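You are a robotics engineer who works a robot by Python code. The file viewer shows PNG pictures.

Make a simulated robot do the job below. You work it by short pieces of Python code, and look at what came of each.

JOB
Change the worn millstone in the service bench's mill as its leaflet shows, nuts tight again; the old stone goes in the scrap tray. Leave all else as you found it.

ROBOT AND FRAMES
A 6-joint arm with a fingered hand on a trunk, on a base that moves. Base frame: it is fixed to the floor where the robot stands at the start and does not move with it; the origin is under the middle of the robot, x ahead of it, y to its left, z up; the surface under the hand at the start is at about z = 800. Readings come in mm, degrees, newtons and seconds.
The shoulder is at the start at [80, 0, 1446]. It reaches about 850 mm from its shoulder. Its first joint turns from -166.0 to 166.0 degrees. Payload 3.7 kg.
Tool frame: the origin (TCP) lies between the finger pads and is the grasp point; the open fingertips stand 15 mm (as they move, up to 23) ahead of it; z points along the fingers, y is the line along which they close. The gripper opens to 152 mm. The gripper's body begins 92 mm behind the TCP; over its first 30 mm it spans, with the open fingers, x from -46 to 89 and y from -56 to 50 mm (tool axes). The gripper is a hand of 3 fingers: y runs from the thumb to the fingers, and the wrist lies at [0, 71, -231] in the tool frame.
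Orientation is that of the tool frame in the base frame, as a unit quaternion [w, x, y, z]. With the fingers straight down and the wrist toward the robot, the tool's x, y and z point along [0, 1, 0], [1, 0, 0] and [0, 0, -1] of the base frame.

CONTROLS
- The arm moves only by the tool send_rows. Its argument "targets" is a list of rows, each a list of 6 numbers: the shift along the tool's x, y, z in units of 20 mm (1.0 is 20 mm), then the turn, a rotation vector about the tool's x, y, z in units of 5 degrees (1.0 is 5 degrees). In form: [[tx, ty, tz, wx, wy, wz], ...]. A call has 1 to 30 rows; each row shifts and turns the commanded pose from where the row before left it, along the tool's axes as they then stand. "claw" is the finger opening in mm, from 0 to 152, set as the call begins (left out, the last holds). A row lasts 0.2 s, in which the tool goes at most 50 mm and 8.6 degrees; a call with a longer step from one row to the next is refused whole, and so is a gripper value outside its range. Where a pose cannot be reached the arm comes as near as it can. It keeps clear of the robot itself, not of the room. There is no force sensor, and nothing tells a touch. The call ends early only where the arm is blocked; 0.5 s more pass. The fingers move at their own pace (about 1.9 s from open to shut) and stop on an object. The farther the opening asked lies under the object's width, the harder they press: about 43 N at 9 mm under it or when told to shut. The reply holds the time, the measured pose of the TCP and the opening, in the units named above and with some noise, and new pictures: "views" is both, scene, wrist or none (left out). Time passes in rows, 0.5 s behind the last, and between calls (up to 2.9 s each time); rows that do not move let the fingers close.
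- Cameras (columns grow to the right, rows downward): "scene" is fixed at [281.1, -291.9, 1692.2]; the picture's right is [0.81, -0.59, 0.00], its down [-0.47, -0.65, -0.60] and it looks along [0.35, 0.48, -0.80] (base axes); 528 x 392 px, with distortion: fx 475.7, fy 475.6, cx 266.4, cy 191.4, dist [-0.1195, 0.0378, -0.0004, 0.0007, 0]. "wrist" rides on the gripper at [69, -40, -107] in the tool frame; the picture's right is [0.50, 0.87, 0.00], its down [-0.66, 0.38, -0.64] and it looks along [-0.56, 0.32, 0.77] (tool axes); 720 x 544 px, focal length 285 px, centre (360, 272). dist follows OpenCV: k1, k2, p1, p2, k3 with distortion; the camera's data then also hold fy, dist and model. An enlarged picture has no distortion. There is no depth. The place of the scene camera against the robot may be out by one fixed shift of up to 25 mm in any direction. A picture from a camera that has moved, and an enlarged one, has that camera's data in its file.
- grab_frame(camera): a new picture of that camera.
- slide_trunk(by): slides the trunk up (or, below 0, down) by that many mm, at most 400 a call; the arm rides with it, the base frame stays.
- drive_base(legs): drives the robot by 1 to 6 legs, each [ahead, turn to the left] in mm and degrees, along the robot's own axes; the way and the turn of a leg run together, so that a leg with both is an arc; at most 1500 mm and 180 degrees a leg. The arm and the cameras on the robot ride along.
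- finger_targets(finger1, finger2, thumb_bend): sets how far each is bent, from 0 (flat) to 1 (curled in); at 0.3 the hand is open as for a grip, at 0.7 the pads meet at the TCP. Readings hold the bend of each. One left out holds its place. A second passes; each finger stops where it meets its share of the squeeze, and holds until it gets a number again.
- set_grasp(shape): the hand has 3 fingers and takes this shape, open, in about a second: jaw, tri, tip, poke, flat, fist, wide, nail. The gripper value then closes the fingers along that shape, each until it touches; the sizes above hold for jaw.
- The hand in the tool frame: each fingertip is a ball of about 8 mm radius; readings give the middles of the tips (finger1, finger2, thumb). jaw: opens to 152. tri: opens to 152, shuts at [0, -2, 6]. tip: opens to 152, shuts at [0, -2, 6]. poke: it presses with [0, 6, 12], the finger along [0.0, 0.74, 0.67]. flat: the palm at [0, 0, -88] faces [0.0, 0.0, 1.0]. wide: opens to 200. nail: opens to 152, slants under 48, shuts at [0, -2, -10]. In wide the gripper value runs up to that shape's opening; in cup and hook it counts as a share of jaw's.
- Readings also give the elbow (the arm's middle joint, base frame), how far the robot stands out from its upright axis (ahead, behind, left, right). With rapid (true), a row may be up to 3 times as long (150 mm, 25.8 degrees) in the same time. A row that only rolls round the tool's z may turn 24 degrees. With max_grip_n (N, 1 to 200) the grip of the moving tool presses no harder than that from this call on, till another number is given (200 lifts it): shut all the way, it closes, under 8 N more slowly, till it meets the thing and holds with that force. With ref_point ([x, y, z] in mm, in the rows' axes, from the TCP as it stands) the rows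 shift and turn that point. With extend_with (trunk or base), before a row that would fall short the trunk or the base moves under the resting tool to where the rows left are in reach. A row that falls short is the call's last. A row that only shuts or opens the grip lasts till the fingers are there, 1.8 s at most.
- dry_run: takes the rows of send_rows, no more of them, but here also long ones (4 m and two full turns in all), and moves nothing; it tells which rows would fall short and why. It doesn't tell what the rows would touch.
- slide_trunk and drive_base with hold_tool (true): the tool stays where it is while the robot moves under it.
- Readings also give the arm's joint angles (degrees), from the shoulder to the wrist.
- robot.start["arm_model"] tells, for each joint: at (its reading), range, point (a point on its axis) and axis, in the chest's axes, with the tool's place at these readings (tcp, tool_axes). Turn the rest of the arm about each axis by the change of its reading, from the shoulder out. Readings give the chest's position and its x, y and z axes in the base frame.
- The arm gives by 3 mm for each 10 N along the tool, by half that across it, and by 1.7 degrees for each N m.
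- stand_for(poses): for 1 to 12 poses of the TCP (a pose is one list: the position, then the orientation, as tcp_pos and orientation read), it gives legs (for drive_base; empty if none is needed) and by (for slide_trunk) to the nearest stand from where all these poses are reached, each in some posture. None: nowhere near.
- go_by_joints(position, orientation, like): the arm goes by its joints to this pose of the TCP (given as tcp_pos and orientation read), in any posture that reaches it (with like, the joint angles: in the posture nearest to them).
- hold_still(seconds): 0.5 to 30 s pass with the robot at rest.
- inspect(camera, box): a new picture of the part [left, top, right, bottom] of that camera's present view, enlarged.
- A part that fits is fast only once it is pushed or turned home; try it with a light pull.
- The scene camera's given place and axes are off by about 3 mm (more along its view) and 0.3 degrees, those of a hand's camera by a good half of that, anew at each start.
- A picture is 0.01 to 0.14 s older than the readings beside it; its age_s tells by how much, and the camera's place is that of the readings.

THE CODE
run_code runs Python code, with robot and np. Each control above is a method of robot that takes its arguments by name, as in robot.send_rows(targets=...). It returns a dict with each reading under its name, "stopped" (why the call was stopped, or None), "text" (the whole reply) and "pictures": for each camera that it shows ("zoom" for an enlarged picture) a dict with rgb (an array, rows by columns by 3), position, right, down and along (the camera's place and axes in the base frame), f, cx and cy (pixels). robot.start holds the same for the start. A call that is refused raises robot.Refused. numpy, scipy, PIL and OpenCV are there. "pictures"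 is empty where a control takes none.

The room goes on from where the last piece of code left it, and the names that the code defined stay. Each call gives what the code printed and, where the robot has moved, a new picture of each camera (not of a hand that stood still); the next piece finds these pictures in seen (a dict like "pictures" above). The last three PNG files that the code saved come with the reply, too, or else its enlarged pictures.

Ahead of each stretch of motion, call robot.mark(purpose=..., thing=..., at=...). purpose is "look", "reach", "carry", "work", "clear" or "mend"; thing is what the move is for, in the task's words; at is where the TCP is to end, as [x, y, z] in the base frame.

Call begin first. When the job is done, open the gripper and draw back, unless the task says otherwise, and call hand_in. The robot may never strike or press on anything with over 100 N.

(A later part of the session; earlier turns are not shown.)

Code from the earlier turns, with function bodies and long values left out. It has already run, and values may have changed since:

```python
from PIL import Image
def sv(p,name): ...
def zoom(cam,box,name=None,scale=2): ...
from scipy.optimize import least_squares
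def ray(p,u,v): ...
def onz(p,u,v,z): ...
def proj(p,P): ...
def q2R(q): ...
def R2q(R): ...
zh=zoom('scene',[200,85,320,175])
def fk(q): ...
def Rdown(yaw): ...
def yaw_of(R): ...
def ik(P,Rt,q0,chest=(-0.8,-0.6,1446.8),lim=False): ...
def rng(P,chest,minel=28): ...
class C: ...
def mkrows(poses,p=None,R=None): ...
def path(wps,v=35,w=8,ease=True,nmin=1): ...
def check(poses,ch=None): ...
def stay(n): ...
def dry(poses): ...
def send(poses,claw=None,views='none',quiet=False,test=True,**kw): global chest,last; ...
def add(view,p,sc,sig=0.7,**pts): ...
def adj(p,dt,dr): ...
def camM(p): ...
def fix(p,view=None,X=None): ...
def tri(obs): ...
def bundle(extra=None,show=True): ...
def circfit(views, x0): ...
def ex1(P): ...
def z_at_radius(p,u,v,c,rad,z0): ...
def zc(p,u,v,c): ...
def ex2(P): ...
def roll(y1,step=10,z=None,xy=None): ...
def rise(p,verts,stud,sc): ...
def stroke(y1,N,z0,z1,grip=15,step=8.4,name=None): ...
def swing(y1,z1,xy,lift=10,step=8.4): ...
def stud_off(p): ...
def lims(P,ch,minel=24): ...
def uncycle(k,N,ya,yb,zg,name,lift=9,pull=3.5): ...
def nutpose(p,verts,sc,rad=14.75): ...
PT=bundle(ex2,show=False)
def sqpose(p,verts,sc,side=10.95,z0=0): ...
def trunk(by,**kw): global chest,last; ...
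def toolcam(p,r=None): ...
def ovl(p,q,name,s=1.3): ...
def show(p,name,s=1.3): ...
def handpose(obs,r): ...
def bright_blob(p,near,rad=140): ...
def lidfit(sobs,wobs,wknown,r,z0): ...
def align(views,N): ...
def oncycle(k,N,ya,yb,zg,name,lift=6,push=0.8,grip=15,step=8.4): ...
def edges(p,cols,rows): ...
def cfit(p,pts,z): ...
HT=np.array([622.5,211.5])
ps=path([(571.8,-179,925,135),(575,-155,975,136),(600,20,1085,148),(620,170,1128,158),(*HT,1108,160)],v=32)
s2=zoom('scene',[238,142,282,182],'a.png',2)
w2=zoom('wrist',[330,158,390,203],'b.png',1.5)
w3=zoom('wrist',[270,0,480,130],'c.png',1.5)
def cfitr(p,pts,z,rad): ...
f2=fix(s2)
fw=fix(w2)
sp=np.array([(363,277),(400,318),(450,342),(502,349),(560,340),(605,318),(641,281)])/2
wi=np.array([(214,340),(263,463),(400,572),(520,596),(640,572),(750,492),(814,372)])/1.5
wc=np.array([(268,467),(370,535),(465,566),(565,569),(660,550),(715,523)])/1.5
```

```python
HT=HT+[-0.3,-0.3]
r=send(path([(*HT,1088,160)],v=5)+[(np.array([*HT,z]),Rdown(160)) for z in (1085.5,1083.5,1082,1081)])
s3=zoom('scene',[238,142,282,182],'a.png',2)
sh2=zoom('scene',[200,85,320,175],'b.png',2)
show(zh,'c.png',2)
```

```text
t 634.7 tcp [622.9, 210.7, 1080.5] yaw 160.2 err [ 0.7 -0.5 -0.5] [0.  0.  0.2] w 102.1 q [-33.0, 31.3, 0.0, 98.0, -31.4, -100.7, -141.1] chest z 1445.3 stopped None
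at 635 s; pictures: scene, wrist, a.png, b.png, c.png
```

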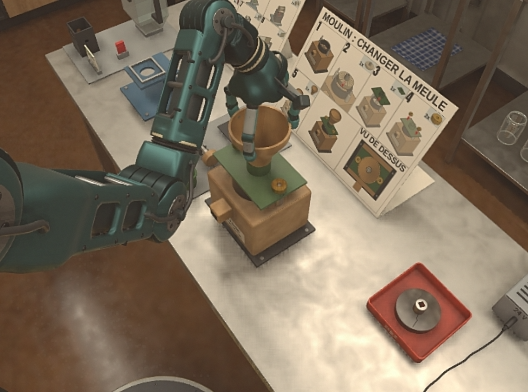

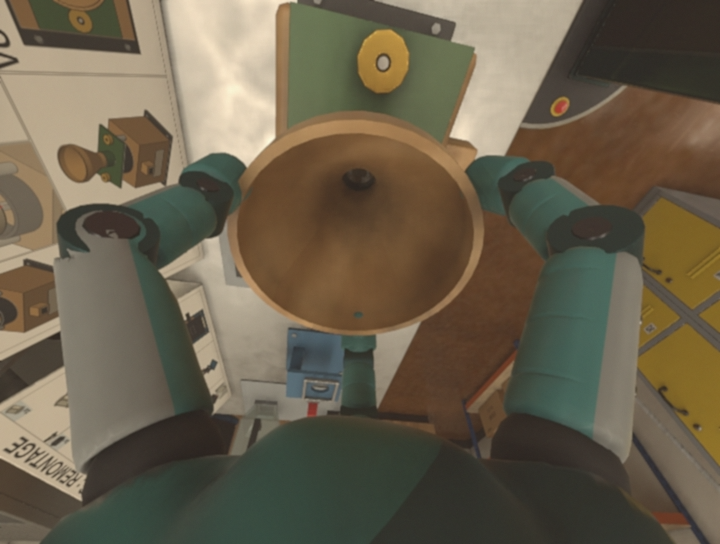

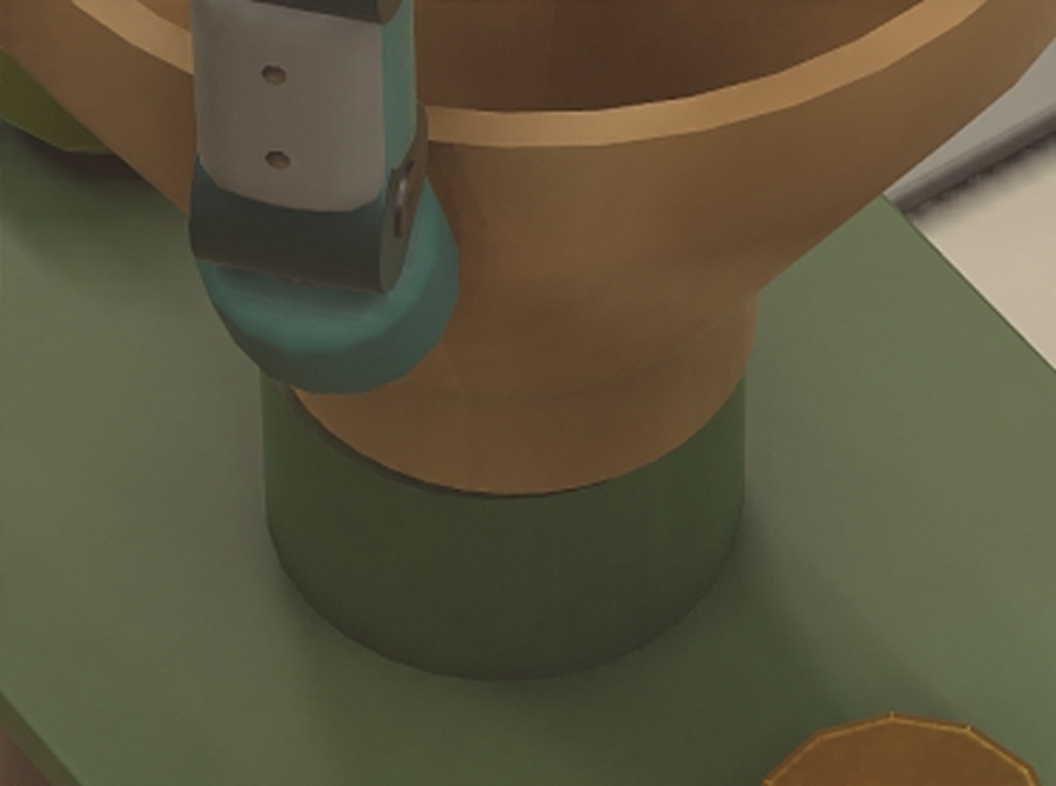

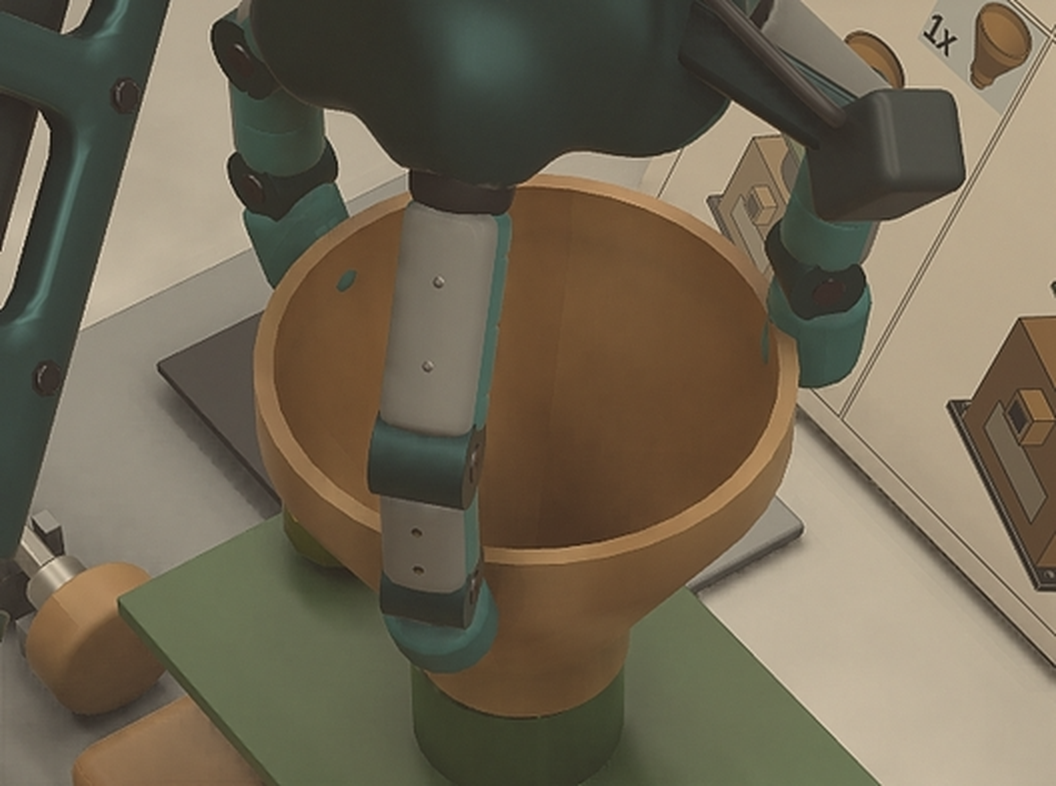

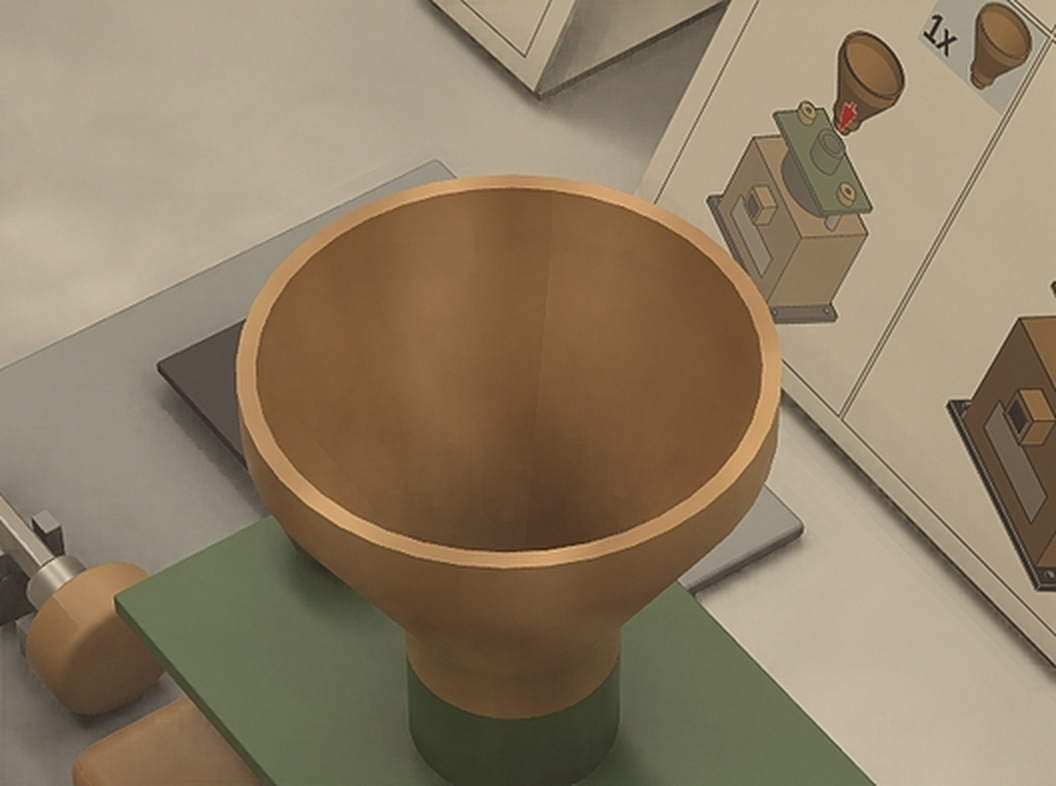

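```python
robot.mark(purpose="work",thing="hopper",at=[621.4,211.9,1079])
HT=HT+1.1*np.array([-0.81,0.59])
r=send(path([(*HT,1077.3,160)],v=1.3))
s4=zoom('scene',[238,142,282,182],'a.png',2)
sh3=zoom('scene',[200,85,320,175],'b.png',2)
```

```text
t 636.0 tcp [621.6, 211.9, 1080.5] yaw 160.0 err [0.3 0.1 3.2] [-0.2 -0.4  0. ] w 102.1 q [-33.4, 31.0, 0.0, 98.2, -31.9, -100.5, -140.9] chest z 1445.5 stopped None
at 636 s; pictures: scene, wrist, a.png, b.png
```

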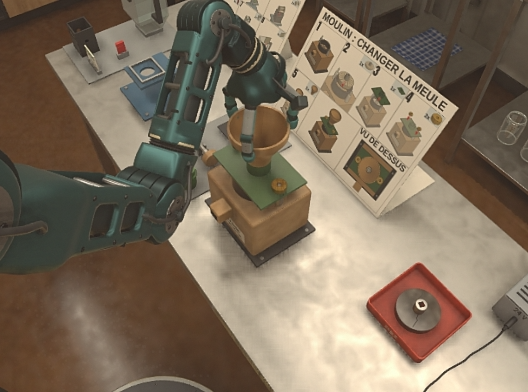

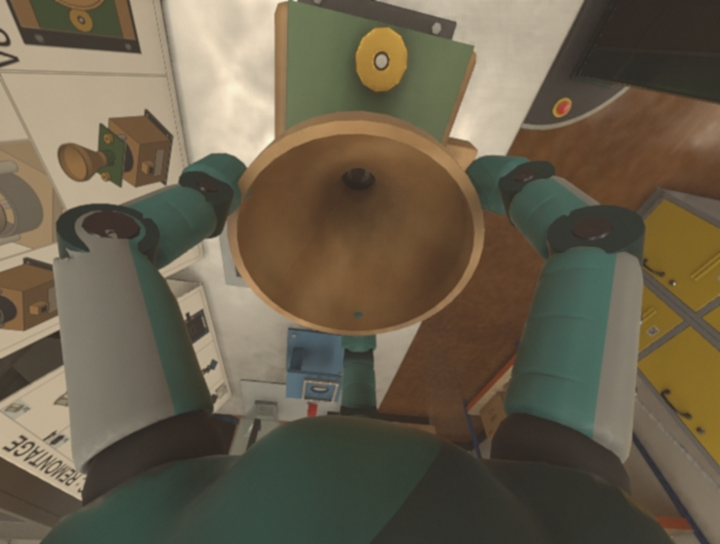

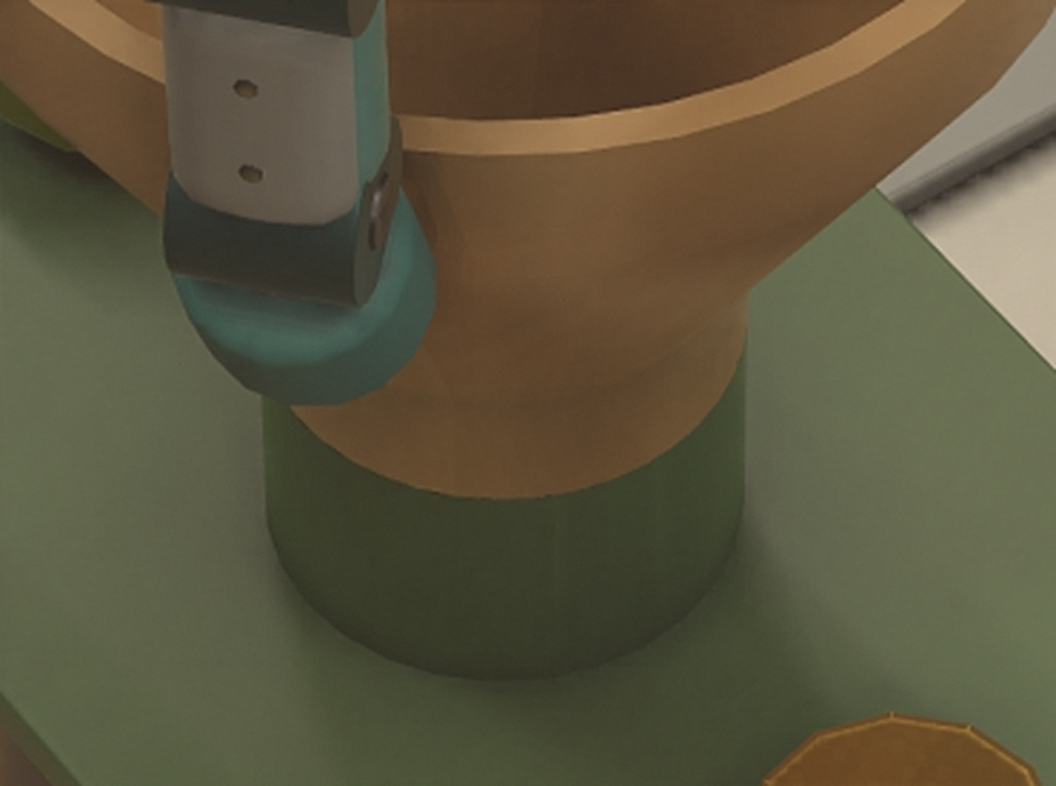

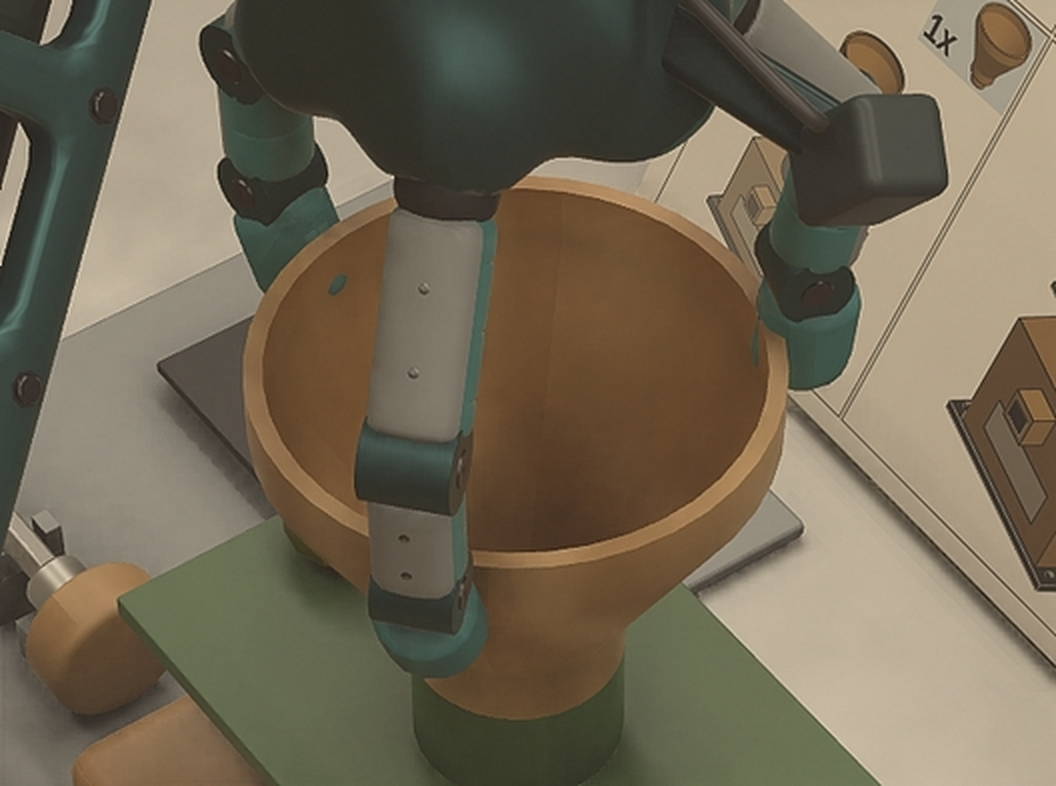

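```python
robot.mark(purpose="clear",thing="hopper",at=[580,0,1130])
ps=[(np.array([*HT,1079.5]),Rdown(160)),(np.array([*HT,1081]),Rdown(160)),(np.array([*HT,1081]),Rdown(160))]
r=send(ps,claw=136,quiet=True); print(r['width'])
ps=path([(*HT,1118,160),(618,180,1134,159),(585,0,1125,152)],v=35)
print(dry(ps)[0])
r=send(ps)
fin=zoom('scene',[200,85,320,175],'a.png',2)
fin2=zoom('scene',[190,95,340,275],'b.png',2)
```

```text
125.6
True
t 639.4 tcp [585.5, 0.8, 1125.9] yaw 152.0 err [0.5 0.8 0.9] [-0.   0.3  0. ] w 135.3 q [-5.8, 23.5, 0.0, 126.4, -22.9, -113.4, -162.2] chest z 1446.2 stopped None
at 639 s; pictures: scene, wrist, a.png, b.png
```

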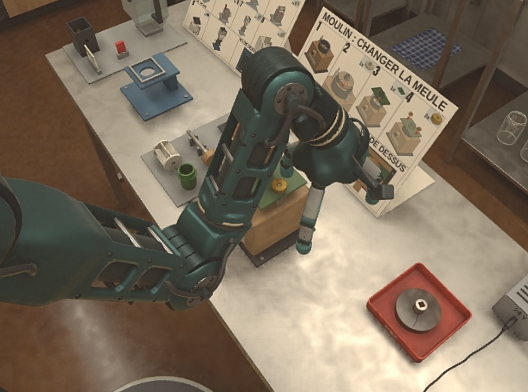

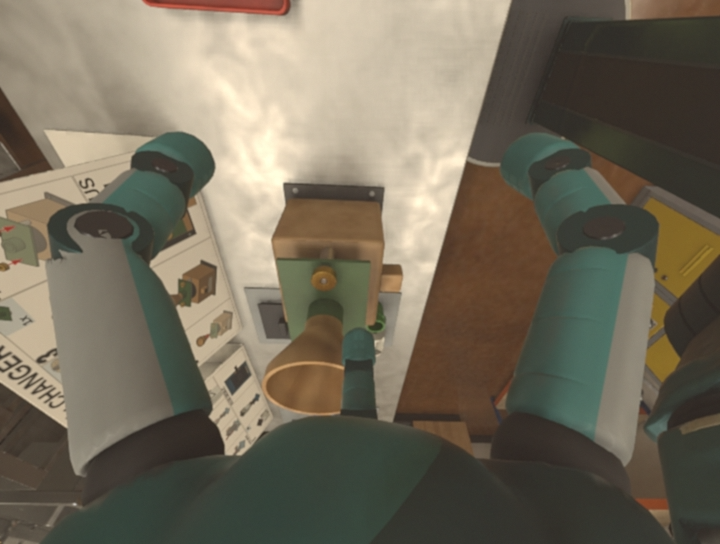

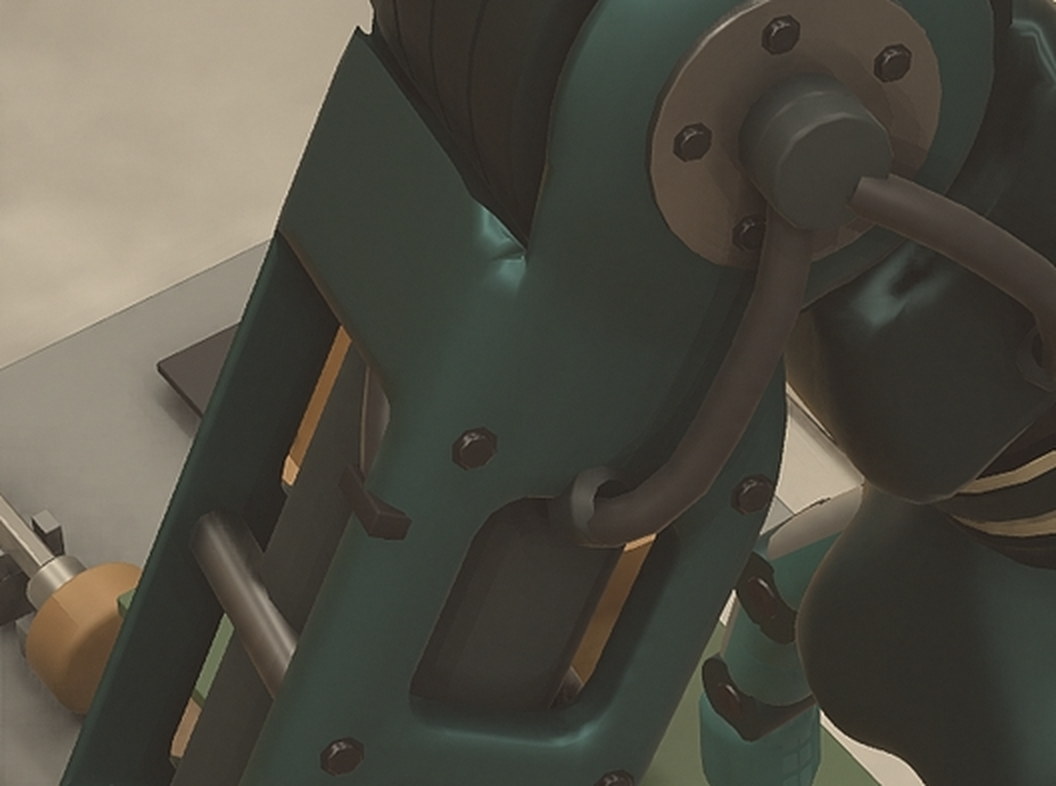

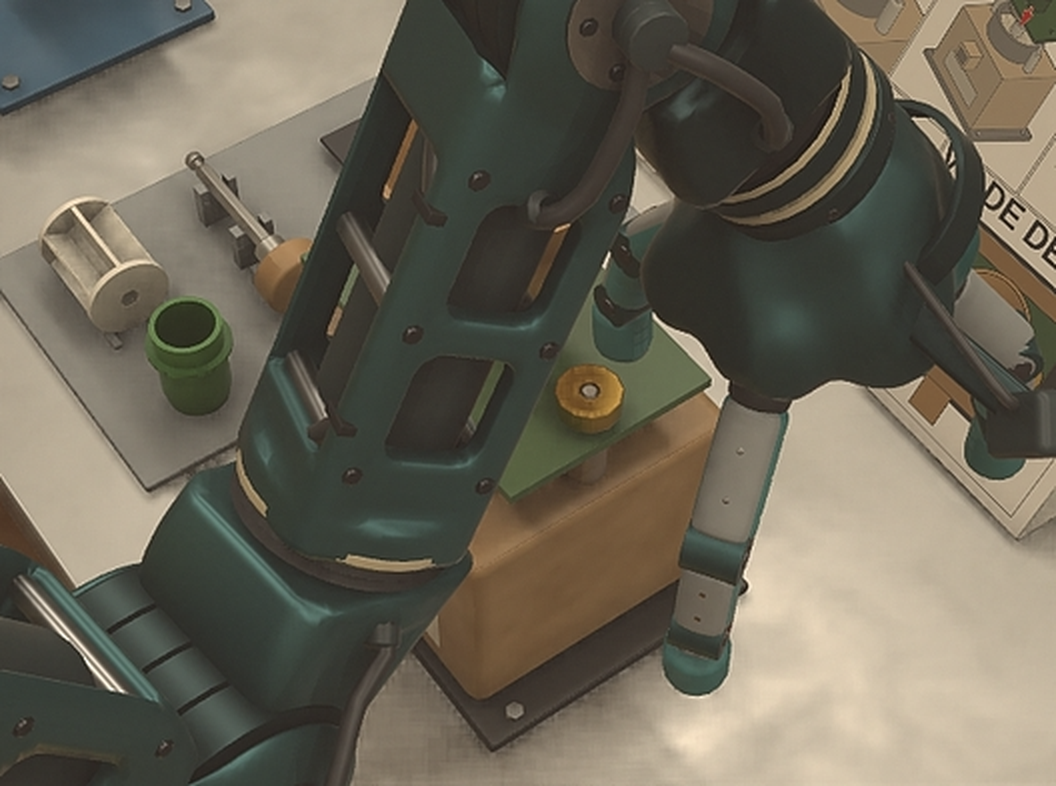

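```python
wf=zoom('wrist',[245,235,415,425],'a.png',1.5)
tf=zoom('scene',[355,252,485,372],'b.png',1.6)
now=robot.grab_frame(camera='scene')['pictures']['scene']
a=np.concatenate([robot.start['pictures']['scene']['rgb'],now['rgb']],1)
Image.fromarray(a).resize((1584,588),Image.LANCZOS).save('c.png')
```

```text
at 639 s; pictures: a.png, b.png, c.png
```

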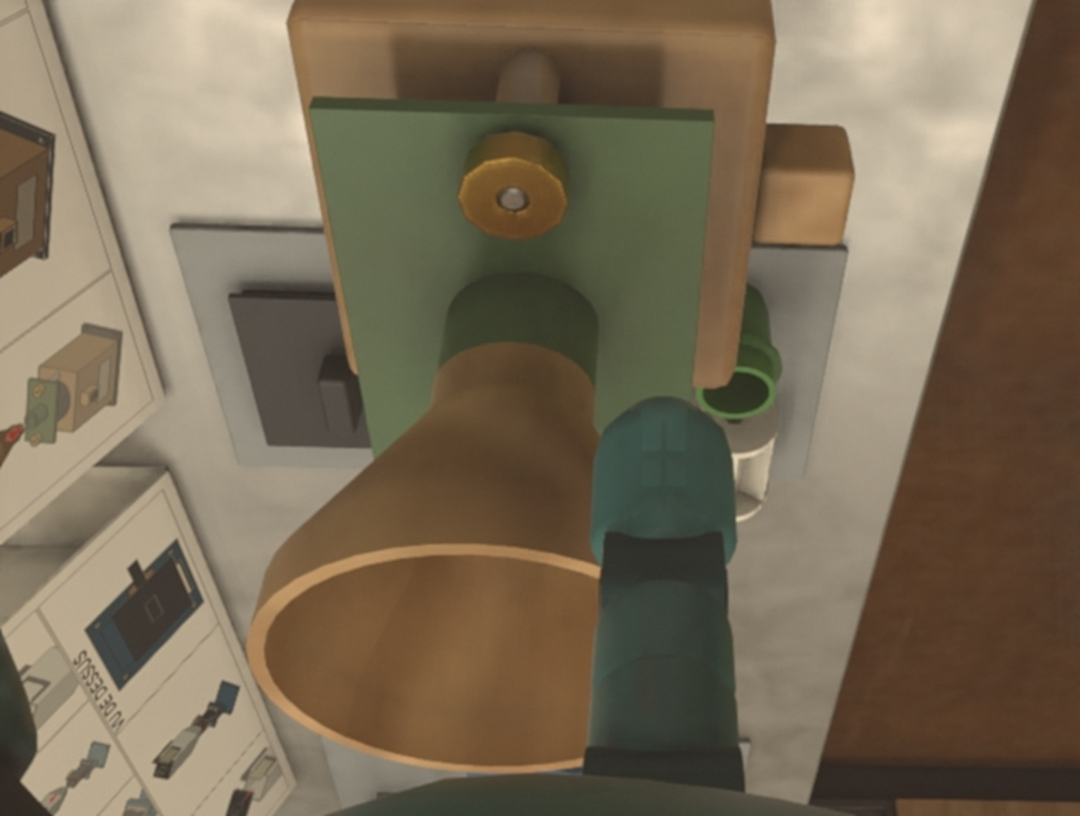

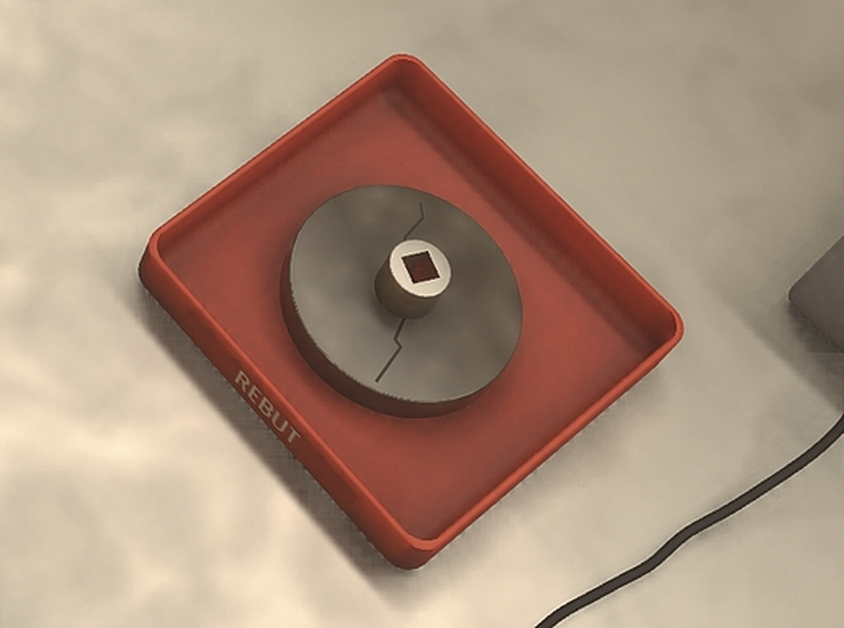

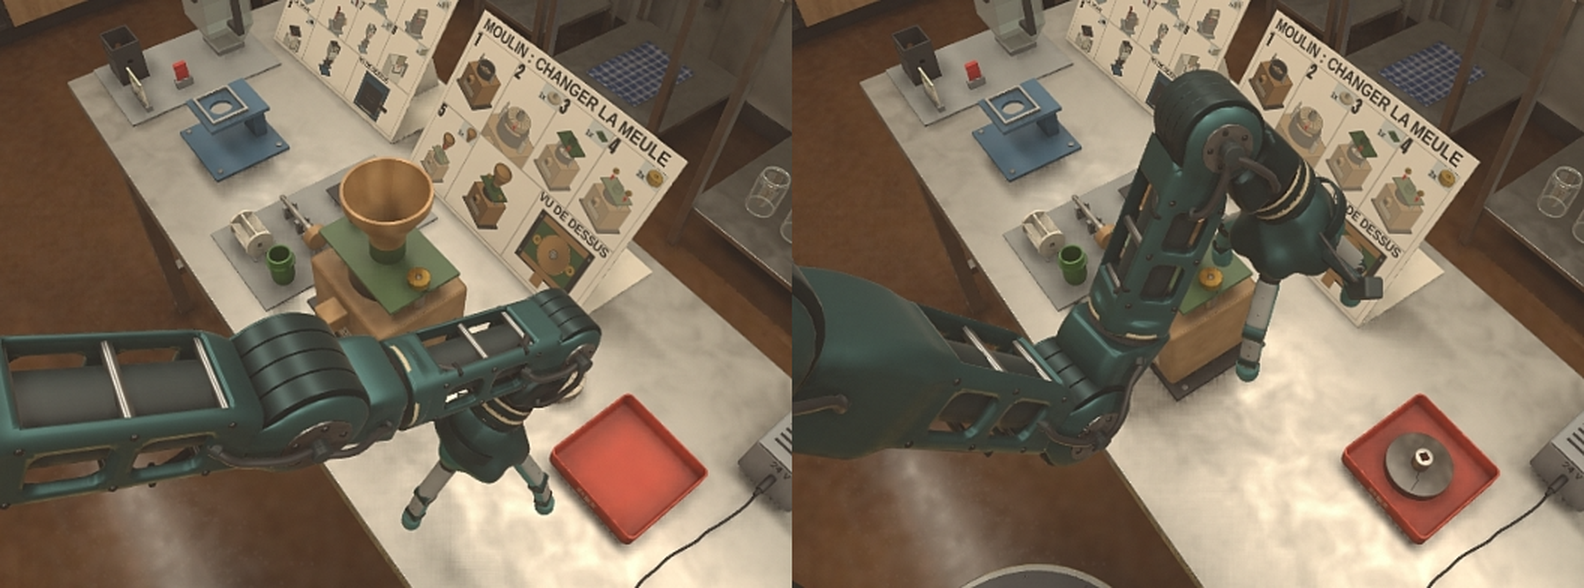

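Request:
hand_in()

```text
Handed in.
```

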